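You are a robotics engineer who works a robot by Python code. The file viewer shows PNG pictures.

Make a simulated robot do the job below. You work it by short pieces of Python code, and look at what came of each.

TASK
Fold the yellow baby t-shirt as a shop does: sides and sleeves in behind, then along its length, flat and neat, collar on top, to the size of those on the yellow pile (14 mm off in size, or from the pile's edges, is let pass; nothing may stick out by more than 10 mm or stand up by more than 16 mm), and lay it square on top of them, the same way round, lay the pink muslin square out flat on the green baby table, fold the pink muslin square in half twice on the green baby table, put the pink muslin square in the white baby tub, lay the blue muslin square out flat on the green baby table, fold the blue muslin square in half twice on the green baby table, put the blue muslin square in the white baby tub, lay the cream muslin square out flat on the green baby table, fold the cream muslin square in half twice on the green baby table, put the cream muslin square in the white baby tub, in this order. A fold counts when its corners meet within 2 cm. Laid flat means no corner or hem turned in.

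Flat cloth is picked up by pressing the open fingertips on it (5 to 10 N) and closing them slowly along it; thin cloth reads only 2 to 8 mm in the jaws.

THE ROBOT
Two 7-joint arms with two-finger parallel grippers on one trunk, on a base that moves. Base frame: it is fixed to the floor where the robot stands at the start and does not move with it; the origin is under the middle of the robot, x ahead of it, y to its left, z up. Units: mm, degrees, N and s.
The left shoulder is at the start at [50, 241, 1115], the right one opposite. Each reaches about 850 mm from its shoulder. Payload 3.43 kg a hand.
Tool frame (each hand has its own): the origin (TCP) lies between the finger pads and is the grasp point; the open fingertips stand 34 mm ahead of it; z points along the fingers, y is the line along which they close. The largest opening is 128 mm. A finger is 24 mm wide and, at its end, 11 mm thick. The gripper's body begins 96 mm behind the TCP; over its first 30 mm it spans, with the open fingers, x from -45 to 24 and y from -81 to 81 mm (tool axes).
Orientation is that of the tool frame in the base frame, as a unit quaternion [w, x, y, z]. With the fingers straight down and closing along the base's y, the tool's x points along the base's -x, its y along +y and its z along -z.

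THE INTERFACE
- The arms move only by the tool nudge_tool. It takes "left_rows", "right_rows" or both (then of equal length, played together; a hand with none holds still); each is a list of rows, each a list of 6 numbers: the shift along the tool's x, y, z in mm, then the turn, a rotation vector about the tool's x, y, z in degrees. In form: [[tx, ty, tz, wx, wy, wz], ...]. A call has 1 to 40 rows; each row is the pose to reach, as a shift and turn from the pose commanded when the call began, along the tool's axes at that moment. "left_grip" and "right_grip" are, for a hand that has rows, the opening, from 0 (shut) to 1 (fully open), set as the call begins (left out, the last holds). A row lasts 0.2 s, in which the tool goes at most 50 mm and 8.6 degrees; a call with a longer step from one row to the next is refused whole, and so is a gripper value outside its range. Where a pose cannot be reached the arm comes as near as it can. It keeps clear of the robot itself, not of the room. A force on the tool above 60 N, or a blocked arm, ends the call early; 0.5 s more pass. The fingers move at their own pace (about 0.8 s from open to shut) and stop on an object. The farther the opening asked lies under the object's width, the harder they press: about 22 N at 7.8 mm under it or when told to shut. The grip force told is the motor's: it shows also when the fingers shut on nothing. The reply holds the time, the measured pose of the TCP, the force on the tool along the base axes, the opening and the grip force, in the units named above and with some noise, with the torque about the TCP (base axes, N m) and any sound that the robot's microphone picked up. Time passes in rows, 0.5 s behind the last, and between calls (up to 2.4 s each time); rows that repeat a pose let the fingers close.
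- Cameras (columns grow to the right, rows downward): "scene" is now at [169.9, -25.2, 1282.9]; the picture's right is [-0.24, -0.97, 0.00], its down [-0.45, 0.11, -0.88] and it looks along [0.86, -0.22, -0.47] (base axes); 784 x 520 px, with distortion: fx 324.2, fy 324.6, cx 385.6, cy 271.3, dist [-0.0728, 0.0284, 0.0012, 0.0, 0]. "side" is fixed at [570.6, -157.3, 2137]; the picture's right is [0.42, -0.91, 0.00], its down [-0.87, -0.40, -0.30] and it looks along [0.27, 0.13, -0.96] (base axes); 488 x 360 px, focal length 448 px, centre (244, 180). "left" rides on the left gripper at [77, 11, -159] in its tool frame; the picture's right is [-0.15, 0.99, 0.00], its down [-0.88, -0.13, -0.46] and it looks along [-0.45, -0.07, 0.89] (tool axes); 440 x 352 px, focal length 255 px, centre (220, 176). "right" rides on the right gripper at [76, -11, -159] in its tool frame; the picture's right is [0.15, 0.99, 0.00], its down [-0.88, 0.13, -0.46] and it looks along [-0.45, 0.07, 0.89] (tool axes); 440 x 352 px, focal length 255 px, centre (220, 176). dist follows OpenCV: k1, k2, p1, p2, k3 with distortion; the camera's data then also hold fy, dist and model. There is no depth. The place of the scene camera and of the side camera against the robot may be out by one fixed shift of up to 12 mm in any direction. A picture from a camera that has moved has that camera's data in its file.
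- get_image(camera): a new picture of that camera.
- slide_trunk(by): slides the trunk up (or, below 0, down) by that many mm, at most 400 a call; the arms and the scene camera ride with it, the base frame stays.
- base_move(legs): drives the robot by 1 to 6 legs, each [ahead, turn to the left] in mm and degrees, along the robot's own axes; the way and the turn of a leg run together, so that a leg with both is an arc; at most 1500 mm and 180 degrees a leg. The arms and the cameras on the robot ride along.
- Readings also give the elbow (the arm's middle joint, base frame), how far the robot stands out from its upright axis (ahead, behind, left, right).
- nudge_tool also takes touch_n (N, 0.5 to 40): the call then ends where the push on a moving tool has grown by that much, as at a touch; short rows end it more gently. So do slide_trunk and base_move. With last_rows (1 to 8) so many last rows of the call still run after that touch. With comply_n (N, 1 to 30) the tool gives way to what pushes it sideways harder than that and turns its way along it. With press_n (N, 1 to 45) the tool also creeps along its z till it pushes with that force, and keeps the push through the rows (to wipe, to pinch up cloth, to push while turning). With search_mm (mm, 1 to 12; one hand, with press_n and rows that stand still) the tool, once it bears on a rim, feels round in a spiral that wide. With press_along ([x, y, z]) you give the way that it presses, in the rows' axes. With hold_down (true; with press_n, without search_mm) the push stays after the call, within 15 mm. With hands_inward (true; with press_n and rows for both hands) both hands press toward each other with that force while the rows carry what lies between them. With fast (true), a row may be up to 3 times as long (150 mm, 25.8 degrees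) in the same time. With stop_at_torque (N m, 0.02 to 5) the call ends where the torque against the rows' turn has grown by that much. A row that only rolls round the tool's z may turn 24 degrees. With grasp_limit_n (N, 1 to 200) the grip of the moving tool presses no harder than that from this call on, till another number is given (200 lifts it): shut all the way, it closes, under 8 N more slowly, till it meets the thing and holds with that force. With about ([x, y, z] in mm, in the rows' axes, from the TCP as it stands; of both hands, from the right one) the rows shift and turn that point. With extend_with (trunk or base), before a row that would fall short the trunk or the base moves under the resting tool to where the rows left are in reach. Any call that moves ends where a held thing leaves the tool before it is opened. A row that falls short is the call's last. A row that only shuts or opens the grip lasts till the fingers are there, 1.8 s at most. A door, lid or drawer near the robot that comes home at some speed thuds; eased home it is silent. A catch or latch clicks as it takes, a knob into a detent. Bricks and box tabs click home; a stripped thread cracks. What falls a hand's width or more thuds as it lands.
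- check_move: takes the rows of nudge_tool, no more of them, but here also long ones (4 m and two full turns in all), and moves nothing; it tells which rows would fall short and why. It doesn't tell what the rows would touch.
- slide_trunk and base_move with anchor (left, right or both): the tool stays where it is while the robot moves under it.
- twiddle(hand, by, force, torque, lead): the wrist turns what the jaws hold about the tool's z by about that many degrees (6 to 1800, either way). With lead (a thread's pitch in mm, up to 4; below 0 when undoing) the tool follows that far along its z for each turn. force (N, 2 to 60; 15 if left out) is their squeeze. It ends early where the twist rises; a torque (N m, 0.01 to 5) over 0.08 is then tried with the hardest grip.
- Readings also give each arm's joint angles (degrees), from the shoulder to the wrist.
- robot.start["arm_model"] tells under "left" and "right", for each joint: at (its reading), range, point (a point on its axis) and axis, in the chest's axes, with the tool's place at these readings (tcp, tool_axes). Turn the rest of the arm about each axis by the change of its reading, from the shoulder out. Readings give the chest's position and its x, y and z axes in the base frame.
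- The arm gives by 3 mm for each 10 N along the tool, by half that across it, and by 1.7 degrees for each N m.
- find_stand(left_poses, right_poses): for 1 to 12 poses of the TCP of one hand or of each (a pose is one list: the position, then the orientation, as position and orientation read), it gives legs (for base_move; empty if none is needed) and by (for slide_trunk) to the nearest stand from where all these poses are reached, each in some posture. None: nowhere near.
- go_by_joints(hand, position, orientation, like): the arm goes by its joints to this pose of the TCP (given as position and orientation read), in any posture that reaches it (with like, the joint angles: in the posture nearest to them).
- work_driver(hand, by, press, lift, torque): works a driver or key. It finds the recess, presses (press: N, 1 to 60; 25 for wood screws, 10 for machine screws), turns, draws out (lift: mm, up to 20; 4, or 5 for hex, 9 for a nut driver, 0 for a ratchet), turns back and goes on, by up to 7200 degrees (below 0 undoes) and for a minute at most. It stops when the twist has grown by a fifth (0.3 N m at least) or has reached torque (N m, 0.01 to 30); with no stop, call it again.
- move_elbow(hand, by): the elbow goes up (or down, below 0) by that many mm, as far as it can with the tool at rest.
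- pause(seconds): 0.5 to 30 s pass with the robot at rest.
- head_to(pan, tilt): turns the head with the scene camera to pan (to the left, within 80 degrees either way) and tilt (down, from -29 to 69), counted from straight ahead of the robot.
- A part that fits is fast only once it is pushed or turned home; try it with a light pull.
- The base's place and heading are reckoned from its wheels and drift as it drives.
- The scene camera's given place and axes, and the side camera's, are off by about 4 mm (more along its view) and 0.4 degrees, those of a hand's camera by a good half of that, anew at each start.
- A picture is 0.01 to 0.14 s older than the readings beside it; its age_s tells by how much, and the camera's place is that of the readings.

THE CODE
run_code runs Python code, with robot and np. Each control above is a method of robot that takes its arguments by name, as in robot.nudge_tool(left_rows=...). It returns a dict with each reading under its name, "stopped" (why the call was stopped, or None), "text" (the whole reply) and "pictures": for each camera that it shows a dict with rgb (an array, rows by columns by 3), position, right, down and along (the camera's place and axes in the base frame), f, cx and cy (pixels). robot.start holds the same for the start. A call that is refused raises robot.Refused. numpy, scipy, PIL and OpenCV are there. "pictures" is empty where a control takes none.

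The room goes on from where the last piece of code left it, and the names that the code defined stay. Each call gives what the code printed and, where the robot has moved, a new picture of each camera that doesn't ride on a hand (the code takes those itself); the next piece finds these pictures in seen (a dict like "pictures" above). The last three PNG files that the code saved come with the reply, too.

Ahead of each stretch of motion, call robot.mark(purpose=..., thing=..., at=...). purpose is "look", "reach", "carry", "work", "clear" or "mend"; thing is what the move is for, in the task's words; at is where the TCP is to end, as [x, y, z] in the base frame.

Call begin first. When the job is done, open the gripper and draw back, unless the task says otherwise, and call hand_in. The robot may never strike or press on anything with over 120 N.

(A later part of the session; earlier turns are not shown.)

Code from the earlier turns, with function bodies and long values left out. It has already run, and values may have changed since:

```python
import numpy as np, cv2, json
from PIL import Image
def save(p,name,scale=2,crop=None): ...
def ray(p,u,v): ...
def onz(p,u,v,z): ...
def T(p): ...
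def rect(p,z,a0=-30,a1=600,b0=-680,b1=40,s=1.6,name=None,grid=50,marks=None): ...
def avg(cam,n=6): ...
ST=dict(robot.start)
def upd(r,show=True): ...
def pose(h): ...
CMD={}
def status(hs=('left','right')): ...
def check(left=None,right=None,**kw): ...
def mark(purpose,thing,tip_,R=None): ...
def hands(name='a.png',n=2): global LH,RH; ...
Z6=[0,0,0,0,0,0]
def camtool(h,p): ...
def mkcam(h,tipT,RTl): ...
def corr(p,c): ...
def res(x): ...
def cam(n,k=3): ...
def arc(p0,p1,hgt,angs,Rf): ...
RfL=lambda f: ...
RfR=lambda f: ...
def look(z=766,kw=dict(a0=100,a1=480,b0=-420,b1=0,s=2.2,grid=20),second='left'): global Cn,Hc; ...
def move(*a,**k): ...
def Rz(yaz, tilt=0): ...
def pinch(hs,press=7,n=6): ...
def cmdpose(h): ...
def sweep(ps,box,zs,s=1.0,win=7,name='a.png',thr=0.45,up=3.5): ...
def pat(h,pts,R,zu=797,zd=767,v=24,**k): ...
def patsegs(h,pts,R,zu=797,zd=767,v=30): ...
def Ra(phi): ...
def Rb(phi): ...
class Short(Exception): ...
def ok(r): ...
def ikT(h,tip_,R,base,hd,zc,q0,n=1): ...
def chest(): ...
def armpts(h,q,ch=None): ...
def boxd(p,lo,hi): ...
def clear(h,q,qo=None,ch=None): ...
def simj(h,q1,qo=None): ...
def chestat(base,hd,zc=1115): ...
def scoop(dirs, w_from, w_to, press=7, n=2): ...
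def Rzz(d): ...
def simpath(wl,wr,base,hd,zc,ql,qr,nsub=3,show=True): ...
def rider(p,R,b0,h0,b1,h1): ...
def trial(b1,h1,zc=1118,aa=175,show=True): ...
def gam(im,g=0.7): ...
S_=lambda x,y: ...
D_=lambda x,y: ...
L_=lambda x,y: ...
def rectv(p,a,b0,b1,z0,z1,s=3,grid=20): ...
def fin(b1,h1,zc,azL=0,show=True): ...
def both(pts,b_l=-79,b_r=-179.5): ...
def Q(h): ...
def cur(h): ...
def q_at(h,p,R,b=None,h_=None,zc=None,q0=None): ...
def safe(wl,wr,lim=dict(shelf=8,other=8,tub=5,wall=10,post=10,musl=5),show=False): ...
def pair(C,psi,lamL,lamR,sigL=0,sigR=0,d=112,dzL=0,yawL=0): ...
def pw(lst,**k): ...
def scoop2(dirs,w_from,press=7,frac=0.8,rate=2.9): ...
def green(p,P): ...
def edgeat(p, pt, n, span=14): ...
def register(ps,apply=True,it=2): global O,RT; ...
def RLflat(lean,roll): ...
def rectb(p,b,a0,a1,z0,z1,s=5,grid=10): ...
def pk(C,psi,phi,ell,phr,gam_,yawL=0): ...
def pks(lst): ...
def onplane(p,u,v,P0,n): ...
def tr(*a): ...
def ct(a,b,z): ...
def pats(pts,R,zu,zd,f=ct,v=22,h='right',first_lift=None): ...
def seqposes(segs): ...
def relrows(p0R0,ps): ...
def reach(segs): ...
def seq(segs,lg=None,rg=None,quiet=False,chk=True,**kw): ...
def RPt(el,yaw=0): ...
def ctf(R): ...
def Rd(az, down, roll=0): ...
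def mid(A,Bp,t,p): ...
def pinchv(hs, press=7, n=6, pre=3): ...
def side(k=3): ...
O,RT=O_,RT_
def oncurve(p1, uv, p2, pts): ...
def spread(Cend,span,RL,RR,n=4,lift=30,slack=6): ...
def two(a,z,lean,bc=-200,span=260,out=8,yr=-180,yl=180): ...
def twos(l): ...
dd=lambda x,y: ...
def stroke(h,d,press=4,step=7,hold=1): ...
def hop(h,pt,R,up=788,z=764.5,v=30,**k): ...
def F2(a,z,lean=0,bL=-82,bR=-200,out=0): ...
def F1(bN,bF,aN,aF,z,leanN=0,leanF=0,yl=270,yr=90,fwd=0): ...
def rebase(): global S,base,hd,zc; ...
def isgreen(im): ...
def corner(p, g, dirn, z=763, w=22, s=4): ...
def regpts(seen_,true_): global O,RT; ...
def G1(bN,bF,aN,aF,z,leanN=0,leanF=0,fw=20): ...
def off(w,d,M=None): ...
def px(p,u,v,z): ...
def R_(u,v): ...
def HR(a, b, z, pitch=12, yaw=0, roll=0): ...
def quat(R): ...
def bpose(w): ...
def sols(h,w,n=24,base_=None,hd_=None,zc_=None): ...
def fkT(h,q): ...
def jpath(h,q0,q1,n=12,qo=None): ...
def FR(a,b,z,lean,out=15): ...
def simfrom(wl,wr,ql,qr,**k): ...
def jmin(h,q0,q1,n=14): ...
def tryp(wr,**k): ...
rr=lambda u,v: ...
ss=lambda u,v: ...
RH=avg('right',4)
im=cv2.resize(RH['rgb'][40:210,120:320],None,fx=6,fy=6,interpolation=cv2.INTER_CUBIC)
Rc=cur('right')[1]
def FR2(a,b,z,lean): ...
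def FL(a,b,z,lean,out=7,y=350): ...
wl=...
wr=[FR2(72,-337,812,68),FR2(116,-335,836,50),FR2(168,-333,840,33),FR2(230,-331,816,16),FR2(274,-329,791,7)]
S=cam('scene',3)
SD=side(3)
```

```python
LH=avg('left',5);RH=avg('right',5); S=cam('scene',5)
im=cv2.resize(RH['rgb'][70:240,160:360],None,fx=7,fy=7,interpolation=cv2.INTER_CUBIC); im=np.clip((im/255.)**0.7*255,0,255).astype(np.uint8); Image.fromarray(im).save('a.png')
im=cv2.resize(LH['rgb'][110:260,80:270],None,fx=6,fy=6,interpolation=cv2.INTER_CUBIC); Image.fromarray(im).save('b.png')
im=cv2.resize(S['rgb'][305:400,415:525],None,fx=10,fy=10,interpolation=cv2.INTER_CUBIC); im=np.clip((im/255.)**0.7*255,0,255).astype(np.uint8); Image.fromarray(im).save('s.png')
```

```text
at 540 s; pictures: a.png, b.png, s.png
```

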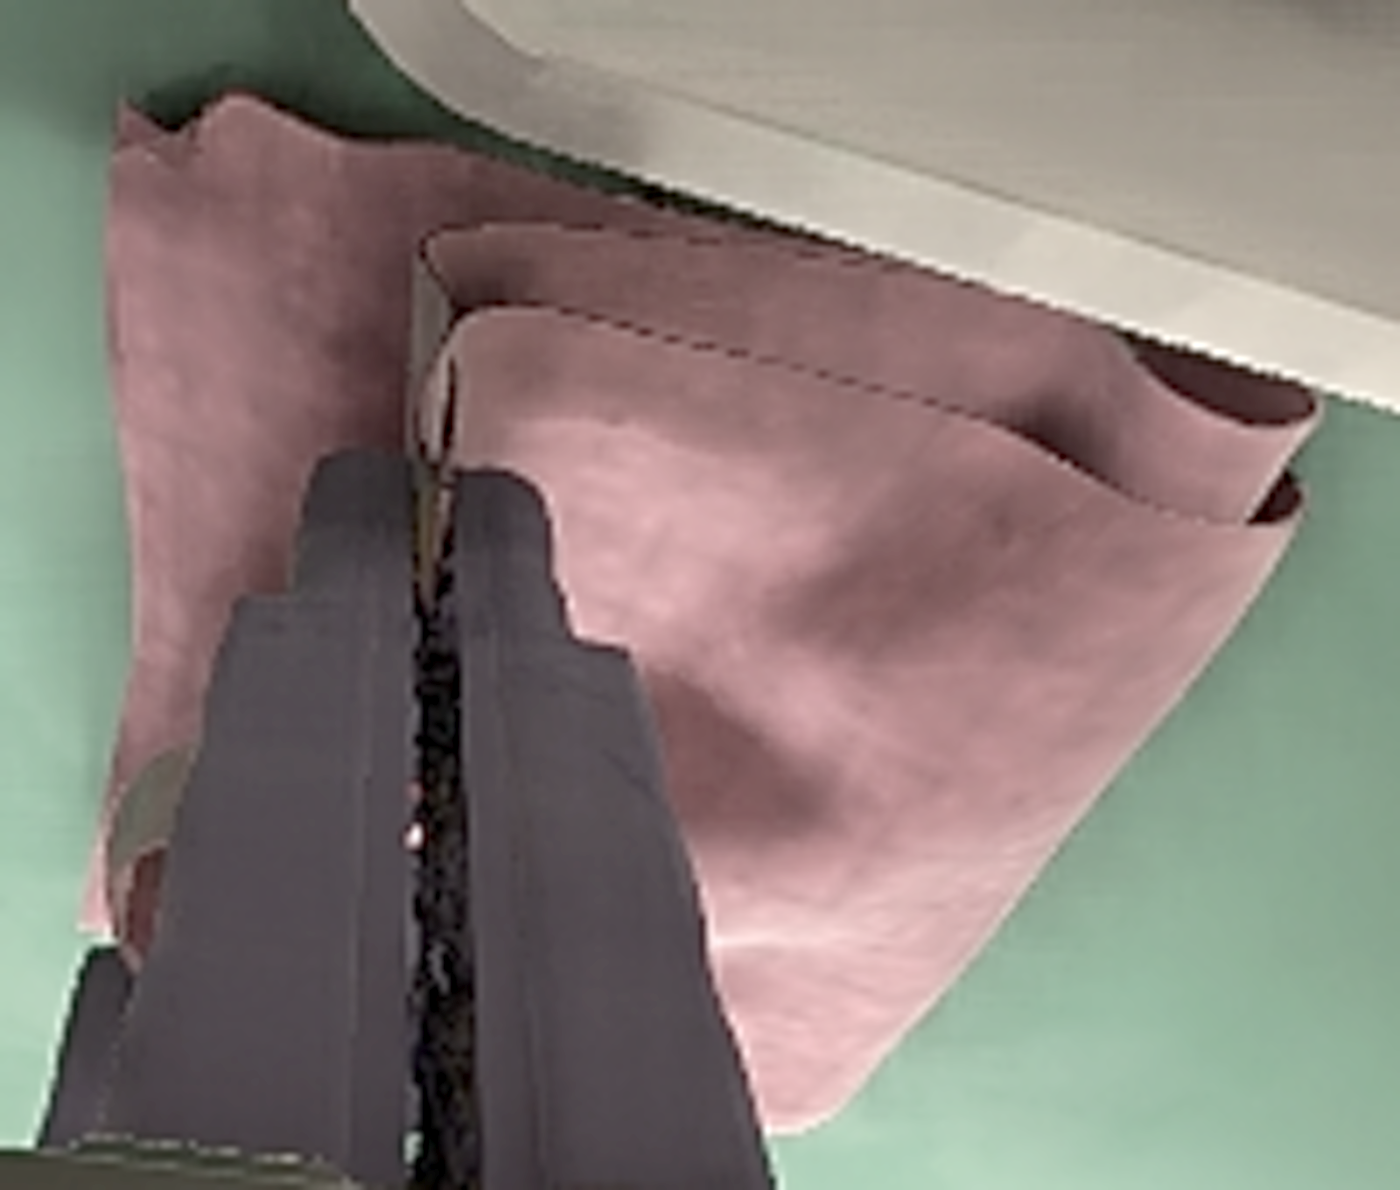

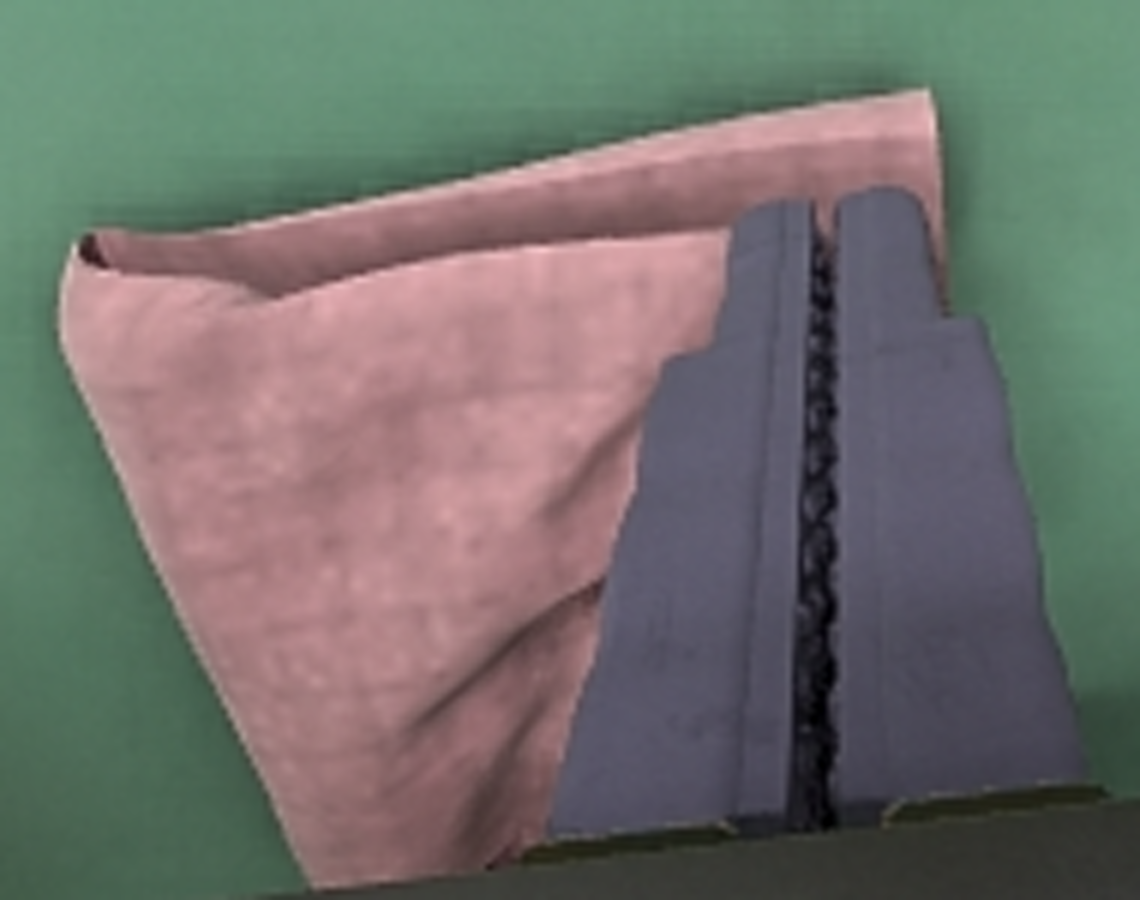

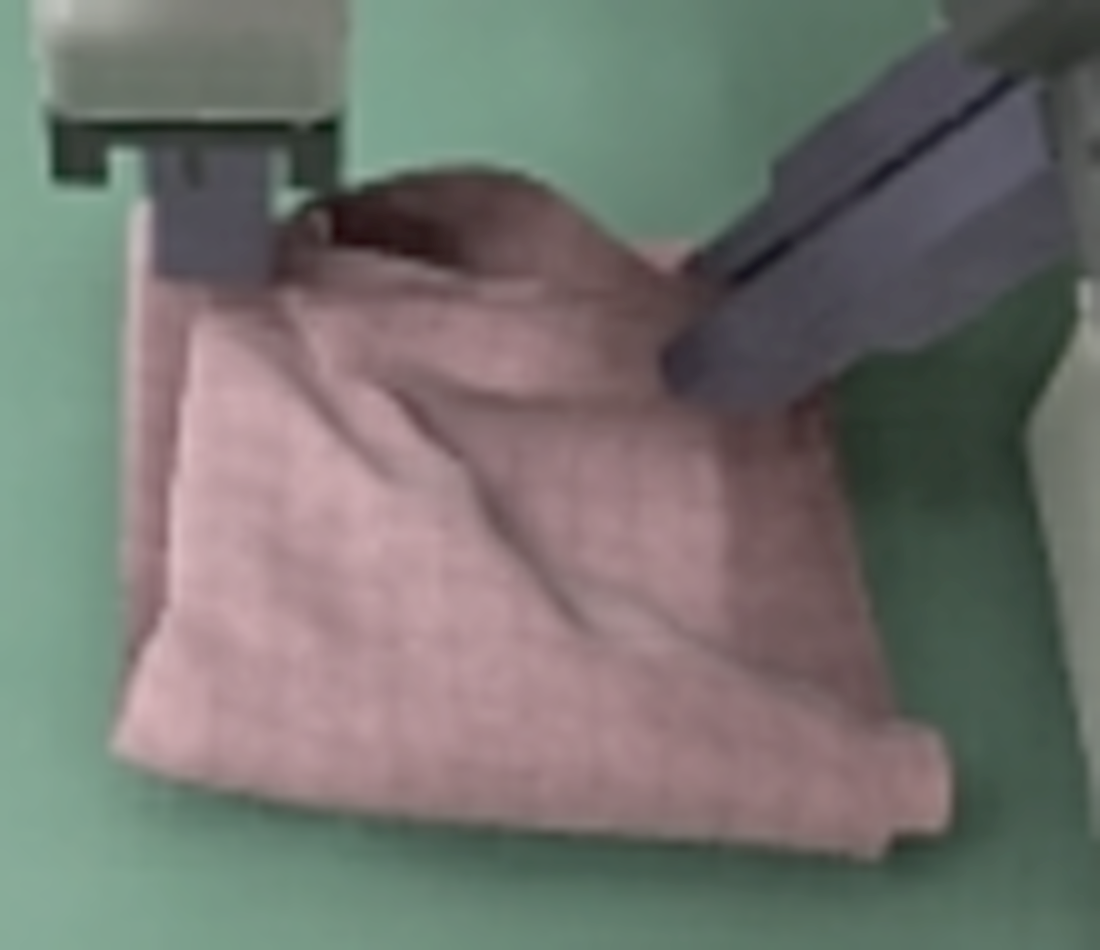

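```python
rr=lambda u,v:(160+u/7,70+v/7); ll=lambda u,v:(80+u/6,110+v/6)
for nm,uv,z in [('far low corner',(122,100),763),('far top corner?',(185,160),768),('far top bump',(232,95),770),('far hem',(115,155),766),('edge',(430,145),766),('flap outer bend',(425,245),785),('flap outer bend',(425,245),778),('flap inner bend',(462,320),786),('outer edge mid',(800,250),770),('inner edge mid',(800,365),772),('fold outer',(1318,405),772),('fold inner',(1300,495),770)]:
    print(nm,T(onz(RH,*rr(*uv),z)).round(1))
for nm,uv,z in [('far fold corner',(930,90),767),('flap edge at finger',(730,228),786),('fold',(80,240),770)]:
    print(nm,T(onz(LH,*ll(*uv),z)).round(1))
pr,Rr=pose('right')
for uv in [(430,590),(425,440),(440,350),(425,245)]:
    o,d=ray(RH,*rr(*uv)); o=Rr.T@(T(o)-pr); d=Rr.T@(RT.T@d); print(uv,[(o+d*(x-o[0])/d[0]).round(1) for x in (12,20,30)])
```

```text
far low corner [ 321.5 -358.9  763. ]
far top corner? [ 312.3 -356.7  768. ]
far top bump [ 307.5 -367.2  770. ]
far hem [ 320.9 -353.6  766. ]
edge [ 285.6 -366.   766. ]
flap outer bend [ 282.3 -365.3  785. ]
flap outer bend [ 282.8 -361.1  778. ]
flap inner bend [ 276.6 -358.6  786. ]
outer edge mid [ 243.6 -368.7  770. ]
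inner edge mid [ 238.9 -356.3  772. ]
fold outer [ 185.5 -369.6  772. ]
fold inner [ 180.  -357.3  770. ]
far fold corner [ 311.5 -220.2  767. ]
flap edge at finger [ 279.7 -226.   786. ]
fold [ 191.2 -216.5  770. ]
(430, 590) [array([12. , -1.8, -2.7]), array([ 20. ,  -3.2, -22.5]), array([ 30. ,  -4.8, -47.2])]
(425, 440) [array([12. , -2.1, 43.8]), array([20. , -3.4, 18.3]), array([ 30. ,  -5. , -13.7])]
(440, 350) [array([12. ,  0.1, 85.9]), array([20. , -1.4, 55. ]), array([30. , -3.4, 16.5])]
(425, 245) [array([ 12. ,  -1.7, 154.6]), array([ 20. ,  -3. , 115.2]), array([30. , -4.7, 65.9])]
at 540 s; pictures: none, as the robot has not moved
```

```python
wl=[FL(300,-228,779,8,y=360),FL(304,-227,772,8,y=360)]; wr=[FR2(287,-326,781,6),FR2(293,-325,775,5)]
wl2=[FL(305,-227,773,8,y=360),FL(314,-227,777,10,y=360),FL(318,-225,800,13,y=360)]; wr2=[FR2(296,-325,776,5),FR2(310,-325,780,8),FR2(319,-328,808,14)]
safe(wl+wl2,wr+wr2,show=True); print(reach([dict(left=wl+wl2,right=wr+wr2,v=15)]))
mark('work','pink muslin square',wr[-1][0],wr[-1][1])
seq([dict(left=wl,right=wr,v=10,w=4)])
mark('clear','pink muslin square',wr2[-1][0],wr2[-1][1])
seq([dict(left=wl2[:1],right=wr2[:1],hold=1),dict(left=wl2[1:],right=wr2[1:],v=11,w=4)],lg=18,rg=26)
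hands('a.png',3); S=cam('scene',3); SD=side(3)
Image.fromarray(np.hstack([rect(SD,765,100,370,-410,-180,3,grid=20),rect(S,765,100,370,-410,-180,3,grid=20)])).save('b.png')
```

```text
0 0.0 e 0.0 0.0 [  73  -10  -91   45 -105   70  140] [ 43  45 -52  92  70 -73 -55] [39, 87, 48, 22, 211, 237, 91, 69]
0 1.0 e 0.0 0.0 [  72  -11  -91   43 -106   68  139] [ 55  46 -70  86  78 -65 -55] [37, 81, 46, 12, 206, 231, 82, 67]
1 1.0 e 0.0 0.0 [  71  -12  -91   40 -105   67  138] [ 56  44 -70  83  79 -65 -57] [33, 73, 46, 6, 202, 227, 75, 67]
2 1.0 e 0.0 0.0 [  71  -12  -91   40 -105   67  137] [ 56  44 -70  82  80 -65 -57] [30, 70, 46, 7, 201, 227, 75, 66]
3 1.0 e 0.0 0.0 [  71  -12  -91   41 -107   66  138] [ 55  44 -69  82  77 -64 -58] [29, 68, 48, 10, 194, 223, 78, 66]
4 1.0 e 0.0 0.0 [  73   -8  -91   49 -110   67  143] [ 56  48 -68  89  73 -62 -54] [37, 80, 53, 32, 198, 224, 90, 72]
{'shelf': 29.0, 'musl': 68.0, 'tub': 46.0, 'table': 6.0, 'wall': 194.0, 'post': 223.0, 'pile': 75.0, 'other': 66.0}
(7, 'every row is in reach')
t 541.6 rows 5
left tip [ 303.8 -226.4  773. ] z [0.14, -0.13, -0.98] w 1.6 gf 22.2 F [-0.5 -3.1  4.7] q [62.0, -13.0, -68.0, 41.0, -129.0, 75.0, 133.0] el [  40.    3. 1071.]
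right tip [ 294.1 -325.4  776.5] z [0.09, 0.34, -0.94] w 2.4 gf 21.5 F [0.1 1.  1.5] q [39.0, 35.0, -40.0, 83.0, 62.0, -81.0, -62.0] el [  10. -567. 1011.]
t 544.0 rows 10
left tip [ 318.2 -223.4  799.8] z [0.22, -0.12, -0.97] w 17.6 gf 0.1 F [ 0.  -0.5  0.3] q [63.0, -10.0, -69.0, 49.0, -131.0, 76.0, 138.0] el [  44.   20. 1074.]
right tip [ 318.3 -328.4  807.5] z [0.23, 0.34, -0.91] w 26.4 gf 0.0 F [ 0.2 -0.7 -0.3] q [38.0, 38.0, -38.0, 89.0, 59.0, -77.0, -61.0] el [   3. -581. 1015.]
at 544 s; pictures: scene, side, a.png, b.png
```

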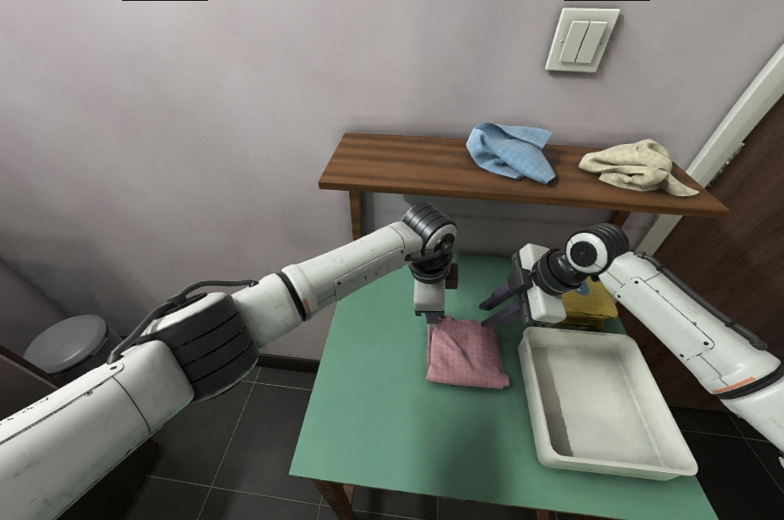

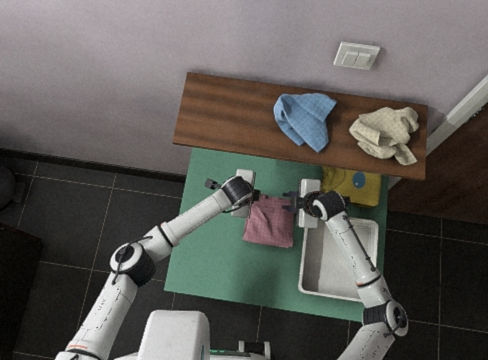

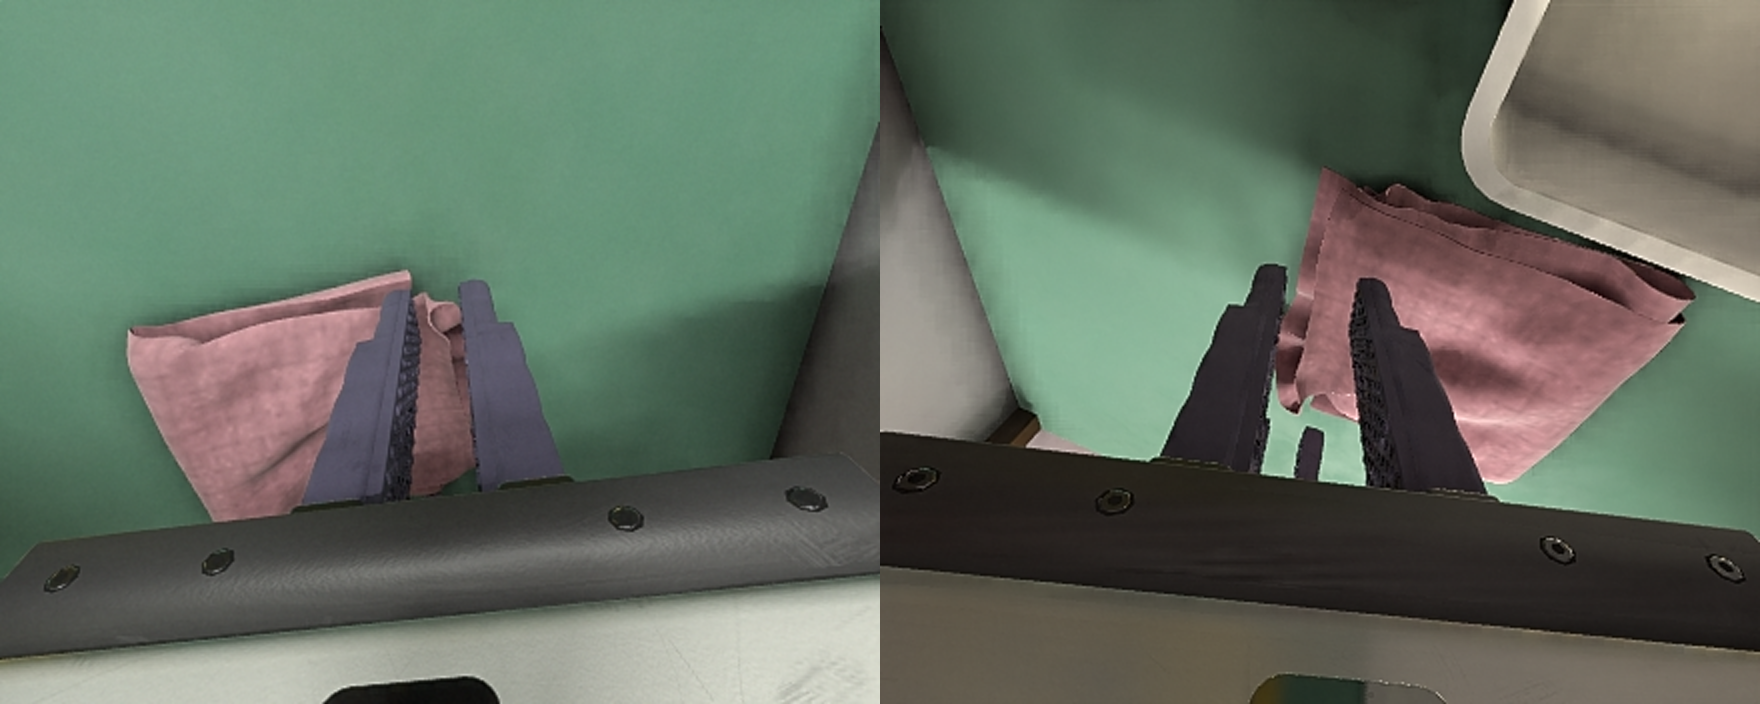

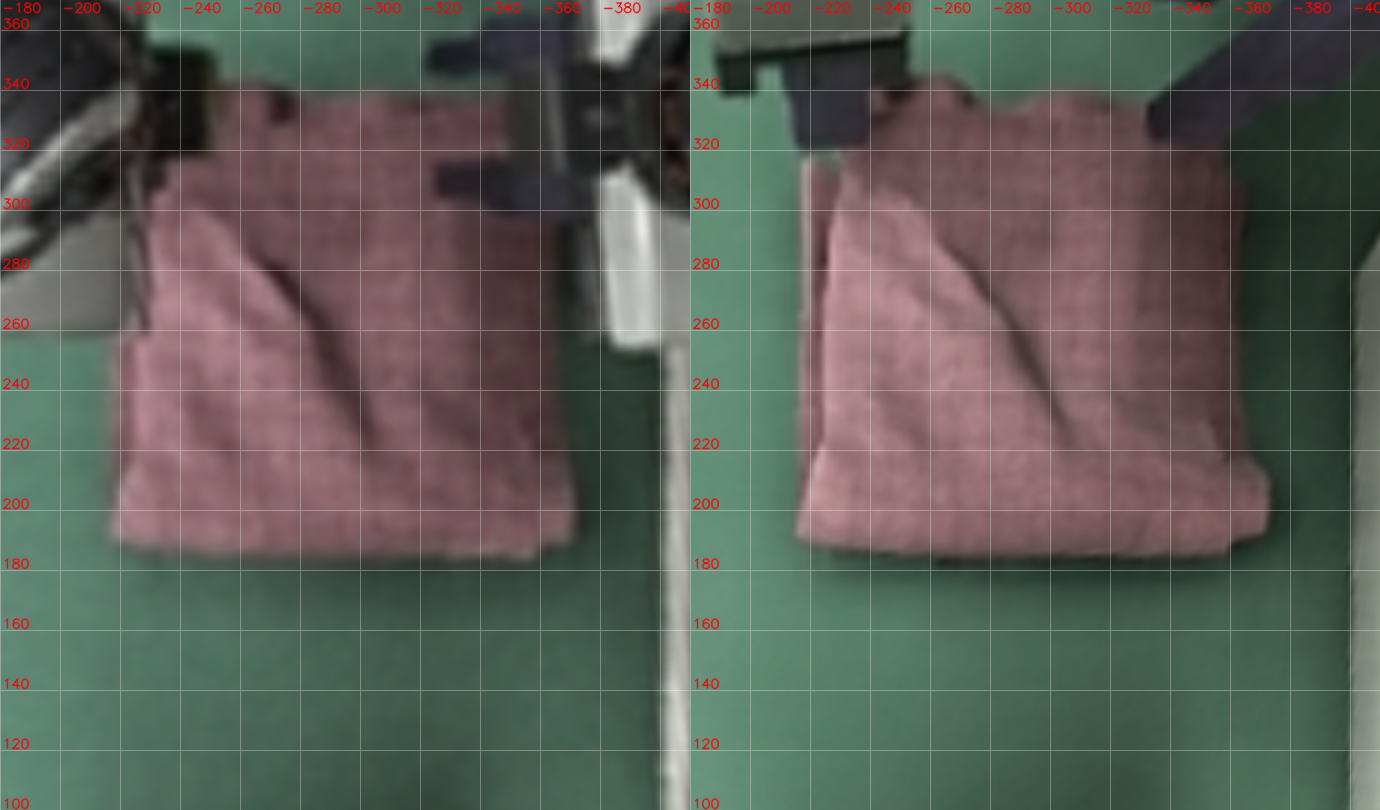

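```python
LH=avg('left',5);RH=avg('right',5)
def g(im,gm=.7): return np.clip((im/255.)**gm*255,0,255).astype(np.uint8)
Image.fromarray(g(cv2.resize(RH['rgb'][70:230,180:330],None,fx=8,fy=8,interpolation=cv2.INTER_CUBIC))).save('a.png')
Image.fromarray(g(cv2.resize(LH['rgb'][120:260,140:270],None,fx=8,fy=8,interpolation=cv2.INTER_CUBIC),.9)).save('b.png')
Image.fromarray(g(rect(RH,767,170,360,-390,-200,5,grid=10))).save('s.png')
```

```text
at 544 s; pictures: a.png, b.png, s.png
```

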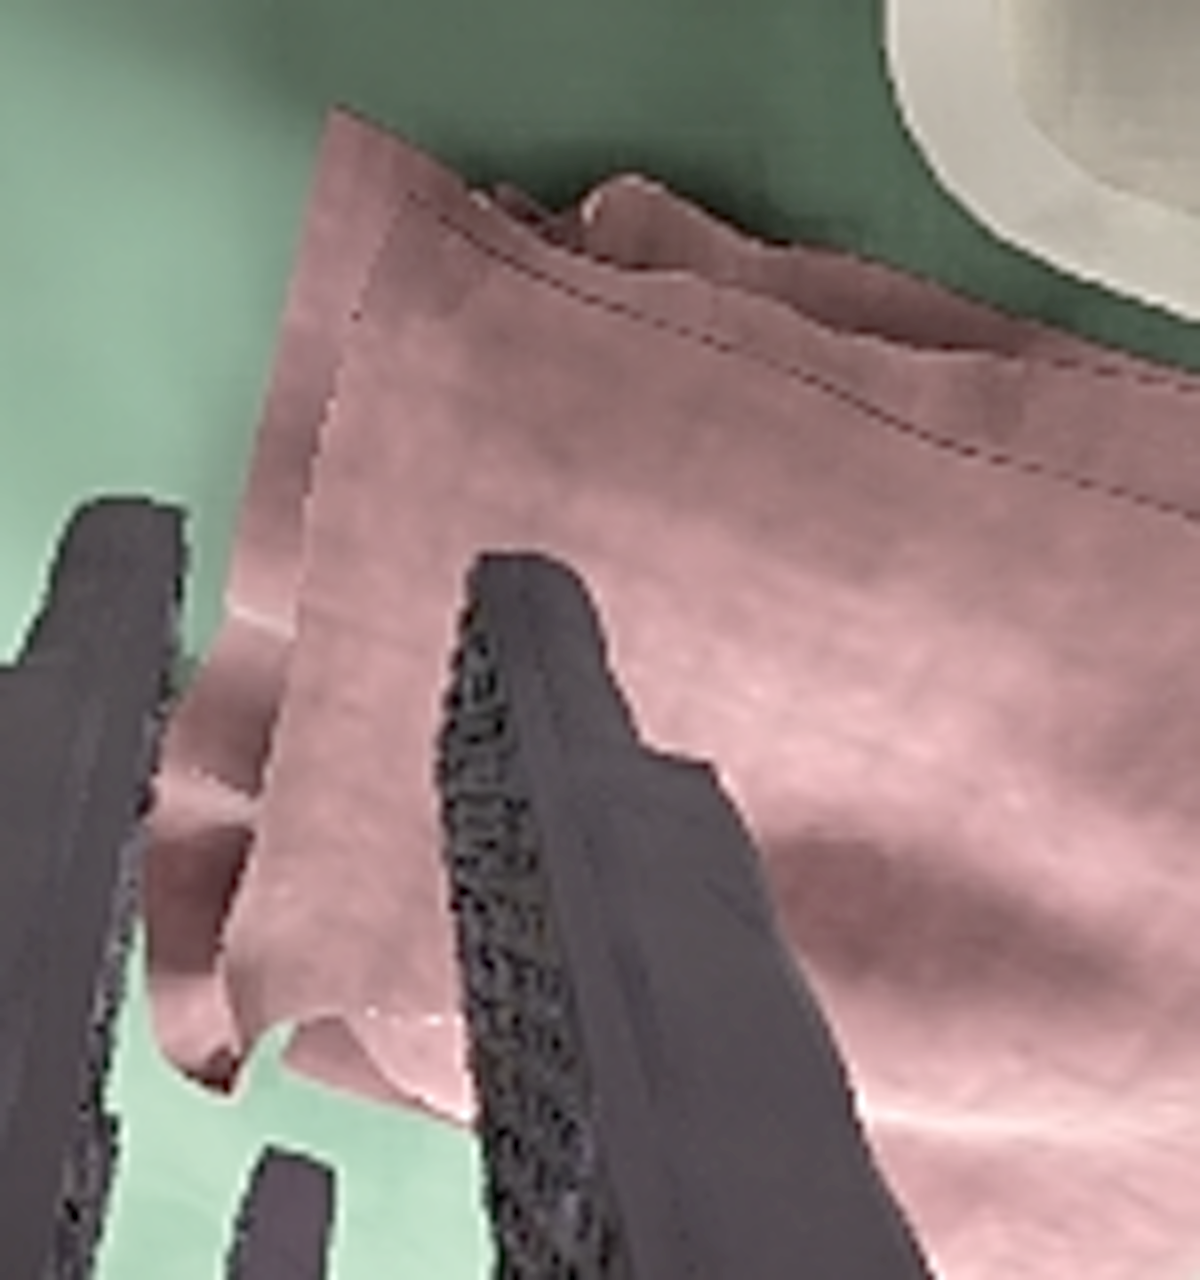

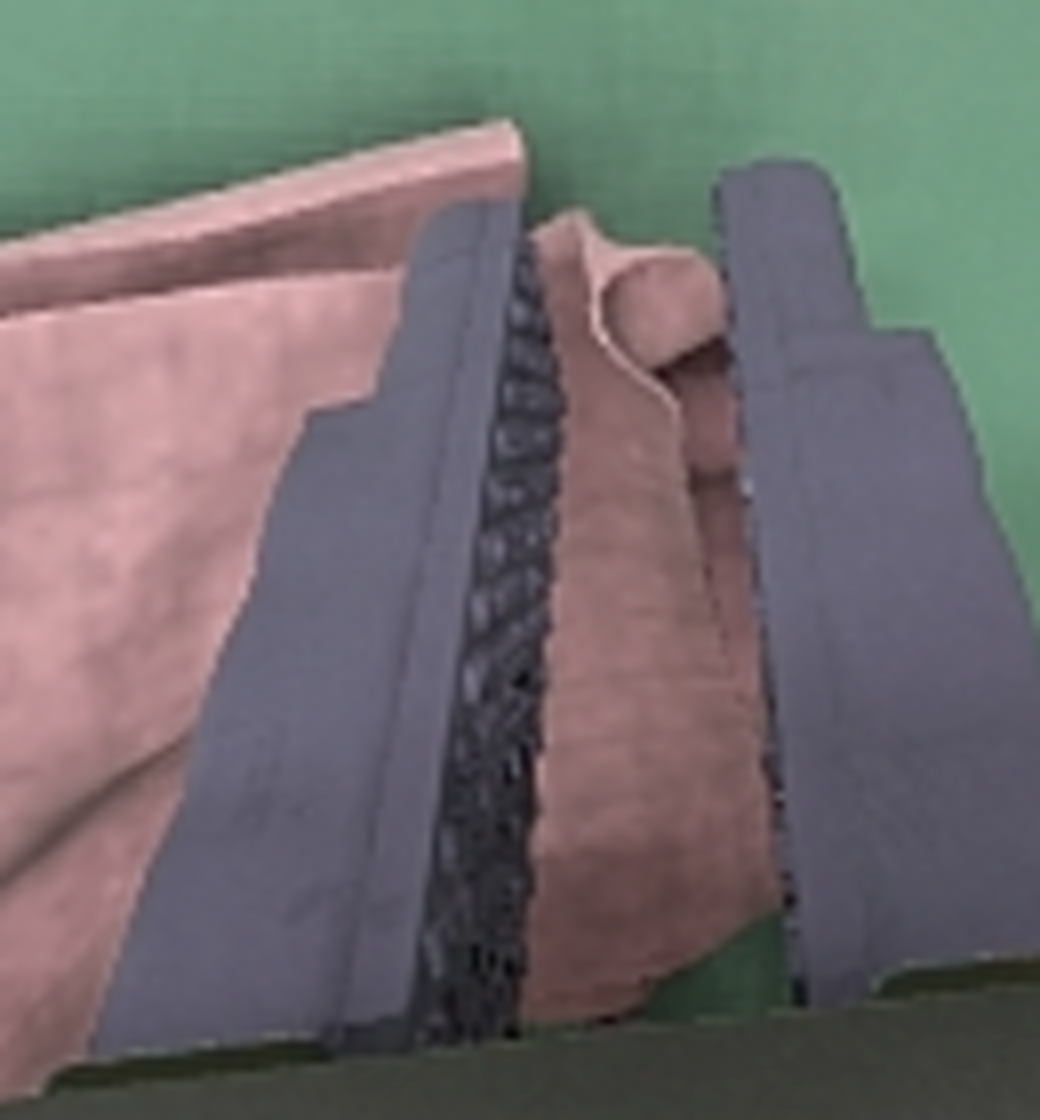

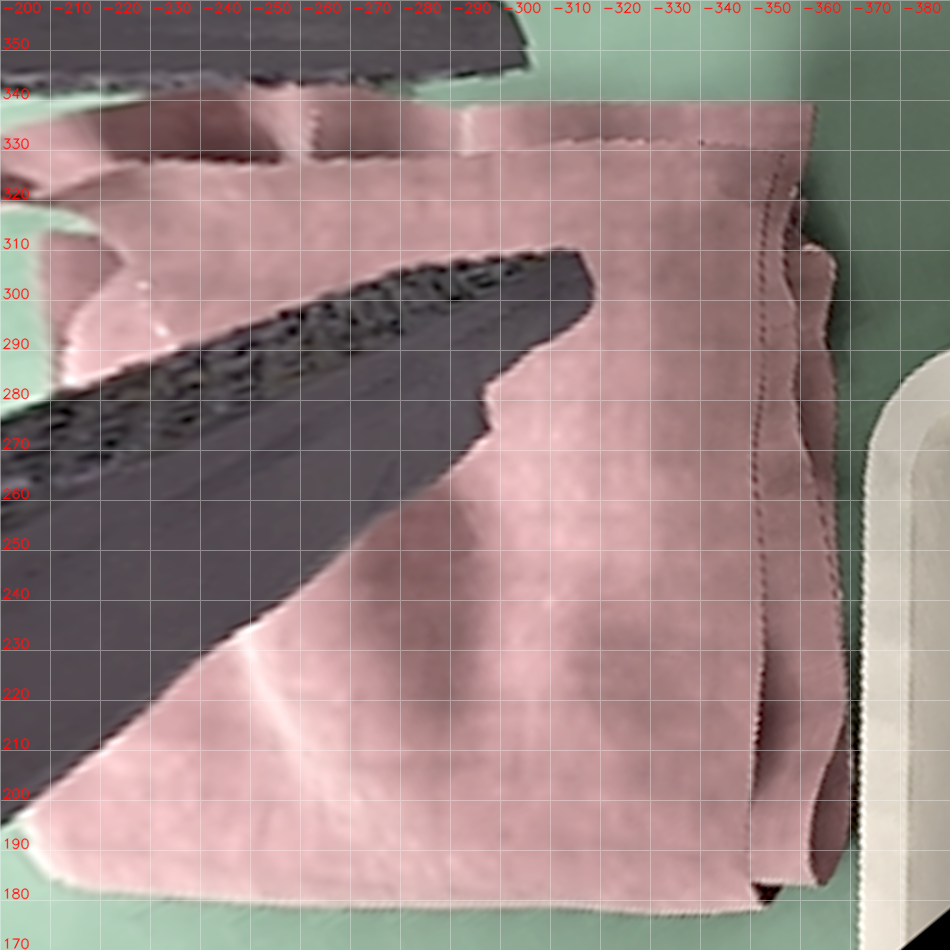

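```python
def stroke2(ds,press=4,step=6,hold=1):
    n=max(2,int(np.ceil(max(np.linalg.norm(d) for d in ds.values())/step))); a={}
    for h,d in ds.items():
        p,R=pose(h); s=R.T@np.r_[d,0.]; a[h+'_rows']=[Z6]*2+[[float(x) for x in s*t]+[0,0,0] for t in list(np.arange(1,n+1)/n)+[1]*hold]
    r=upd(robot.nudge_tool(**a,press_n=press))
    for h in ds: CMD[h]=None
    print('t',ST['t']); status(ds.keys()); return r
RR=Ra(12)@Rz(-180,0); RLl=Ra(-7)@Rz(360,0)
wl=[(np.array([270,-233,803.]),Rb(5)@RLl),(np.array([241,-238,790.]),RLl),(np.array([240,-238,770.]),RLl)]
wr=[(np.array([270,-341,806.]),Rb(5)@Ra(15)@Rz(-180,0)),(np.array([240,-348,790.]),RR),(np.array([239,-349,768.5]),RR)]
safe(wl,wr,show=True); mark('mend','pink muslin square',(218,-349,767),RR)
seq([dict(left=wl,right=wr,v=22,w=5)],lg=0,rg=0)
RH=avg('right',3); Image.fromarray(g(rect(RH,767,170,360,-390,-200,5,grid=10))).save('s.png')
```

```text
0 0.0 e 0.0 0.0 [  73   -8  -90   49 -111   67  143] [ 43  42 -49  89  64 -71 -58] [36, 81, 52, 32, 199, 223, 90, 74]
0 1.0 e 0.0 0.0 [  74   -7  -92   53 -103   72  145] [ 62  49 -76  92  79 -69 -44] [51, 88, 39, 38, 229, 252, 89, 66]
1 1.0 e 0.0 0.0 [ 73  -8 -93  53 -99  74 145] [ 63  49 -80  93  80 -72 -42] [59, 96, 32, 26, 247, 266, 91, 60]
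2 1.0 e 0.0 0.0 [  70   -9  -92   51 -101   73  144] [ 59  48 -78  91  78 -70 -43] [60, 101, 30, 4, 248, 267, 73, 61]
{'shelf': 36.0, 'musl': 81.0, 'tub': 30.0, 'table': 4.0, 'wall': 199.0, 'post': 223.0, 'pile': 73.0, 'other': 60.0}
t 545.9 rows 7
left tip [ 239.1 -238.8  769.6] z [-0.0, -0.12, -0.99] w 0.0 gf 17.0 F [-0.2  0.4  3.4] q [59.0, -11.0, -69.0, 50.0, -125.0, 84.0, 140.0] el [  34.   11. 1057.]
right tip [ 238.3 -349.5  767.8] z [-0.0, 0.21, -0.98] w 0.0 gf 16.0 F [-0.9 -0.1  0.4] q [36.0, 38.0, -42.0, 91.0, 60.0, -89.0, -51.0] el [  -2. -582. 1011.]
at 546 s; pictures: scene, side, s.png
```

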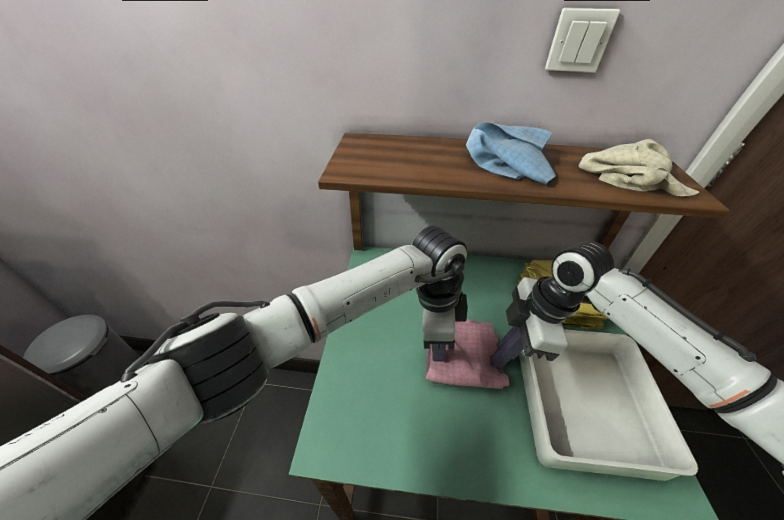

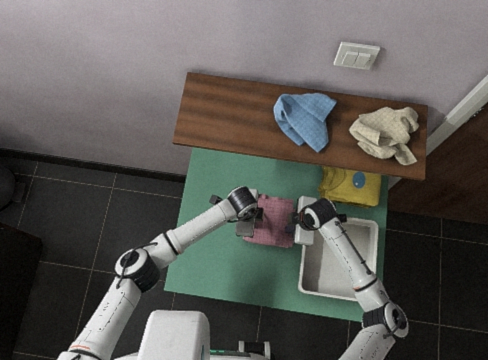

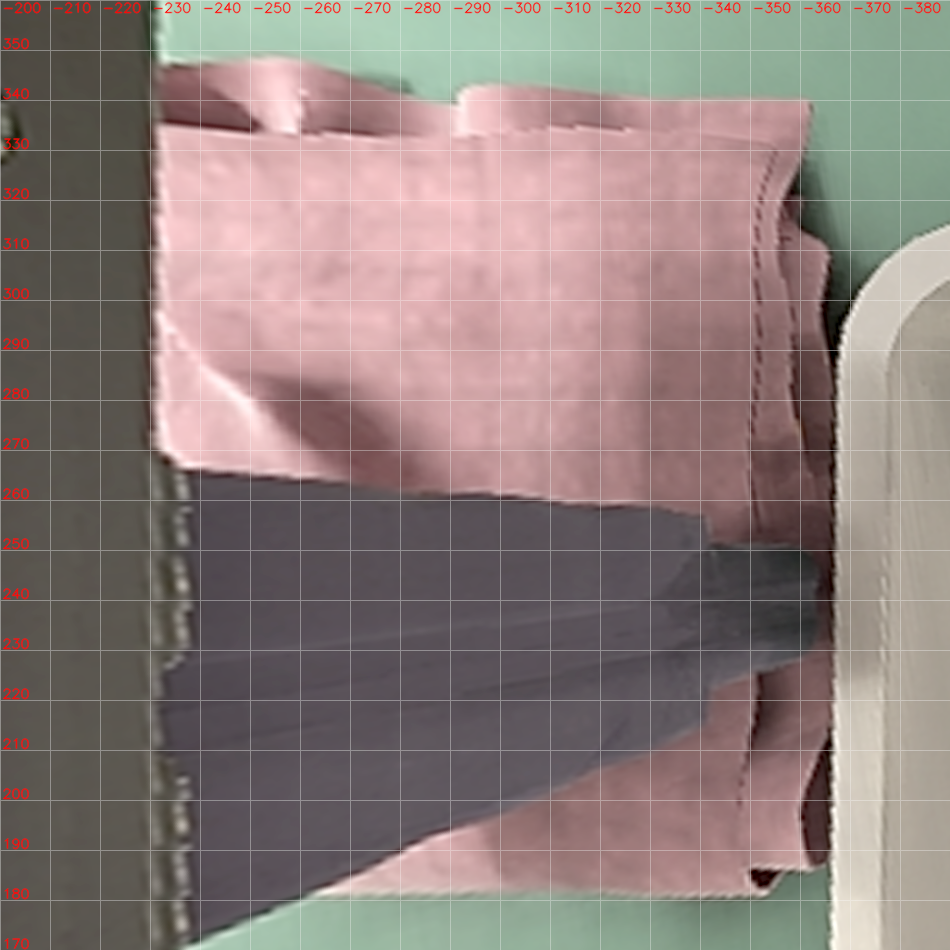

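```python
stroke2({'left':(-21,4),'right':(-23,0)},press=3.5)
RH=avg('right',4); LH=avg('left',4); S=cam('scene',3)
Image.fromarray(np.hstack([g(rect(LH,767,160,360,-330,-190,5,grid=10)),g(rect(RH,767,160,360,-390,-220,5,grid=10))])).save('a.png')
Image.fromarray(g(rect(S,767,160,360,-390,-190,5,grid=10))).save('s.png')
```

```text
t 547.7
left tip [ 218.6 -234.9  767.4] z [-0.0, -0.12, -0.99] w 0.0 gf 17.2 F [-0.2 -0.2  0.9] q [57.0, -8.0, -70.0, 59.0, -126.0, 86.0, 144.0] el [  29.   29. 1044.]
right tip [ 216.2 -348.7  764.3] z [0.0, 0.21, -0.98] w 0.0 gf 15.8 F [ 0.8 -1.5  2.8] q [33.0, 40.0, -42.0, 97.0, 60.0, -88.0, -48.0] el [ -17. -593. 1008.]
at 548 s; pictures: scene, side, a.png, s.png
```

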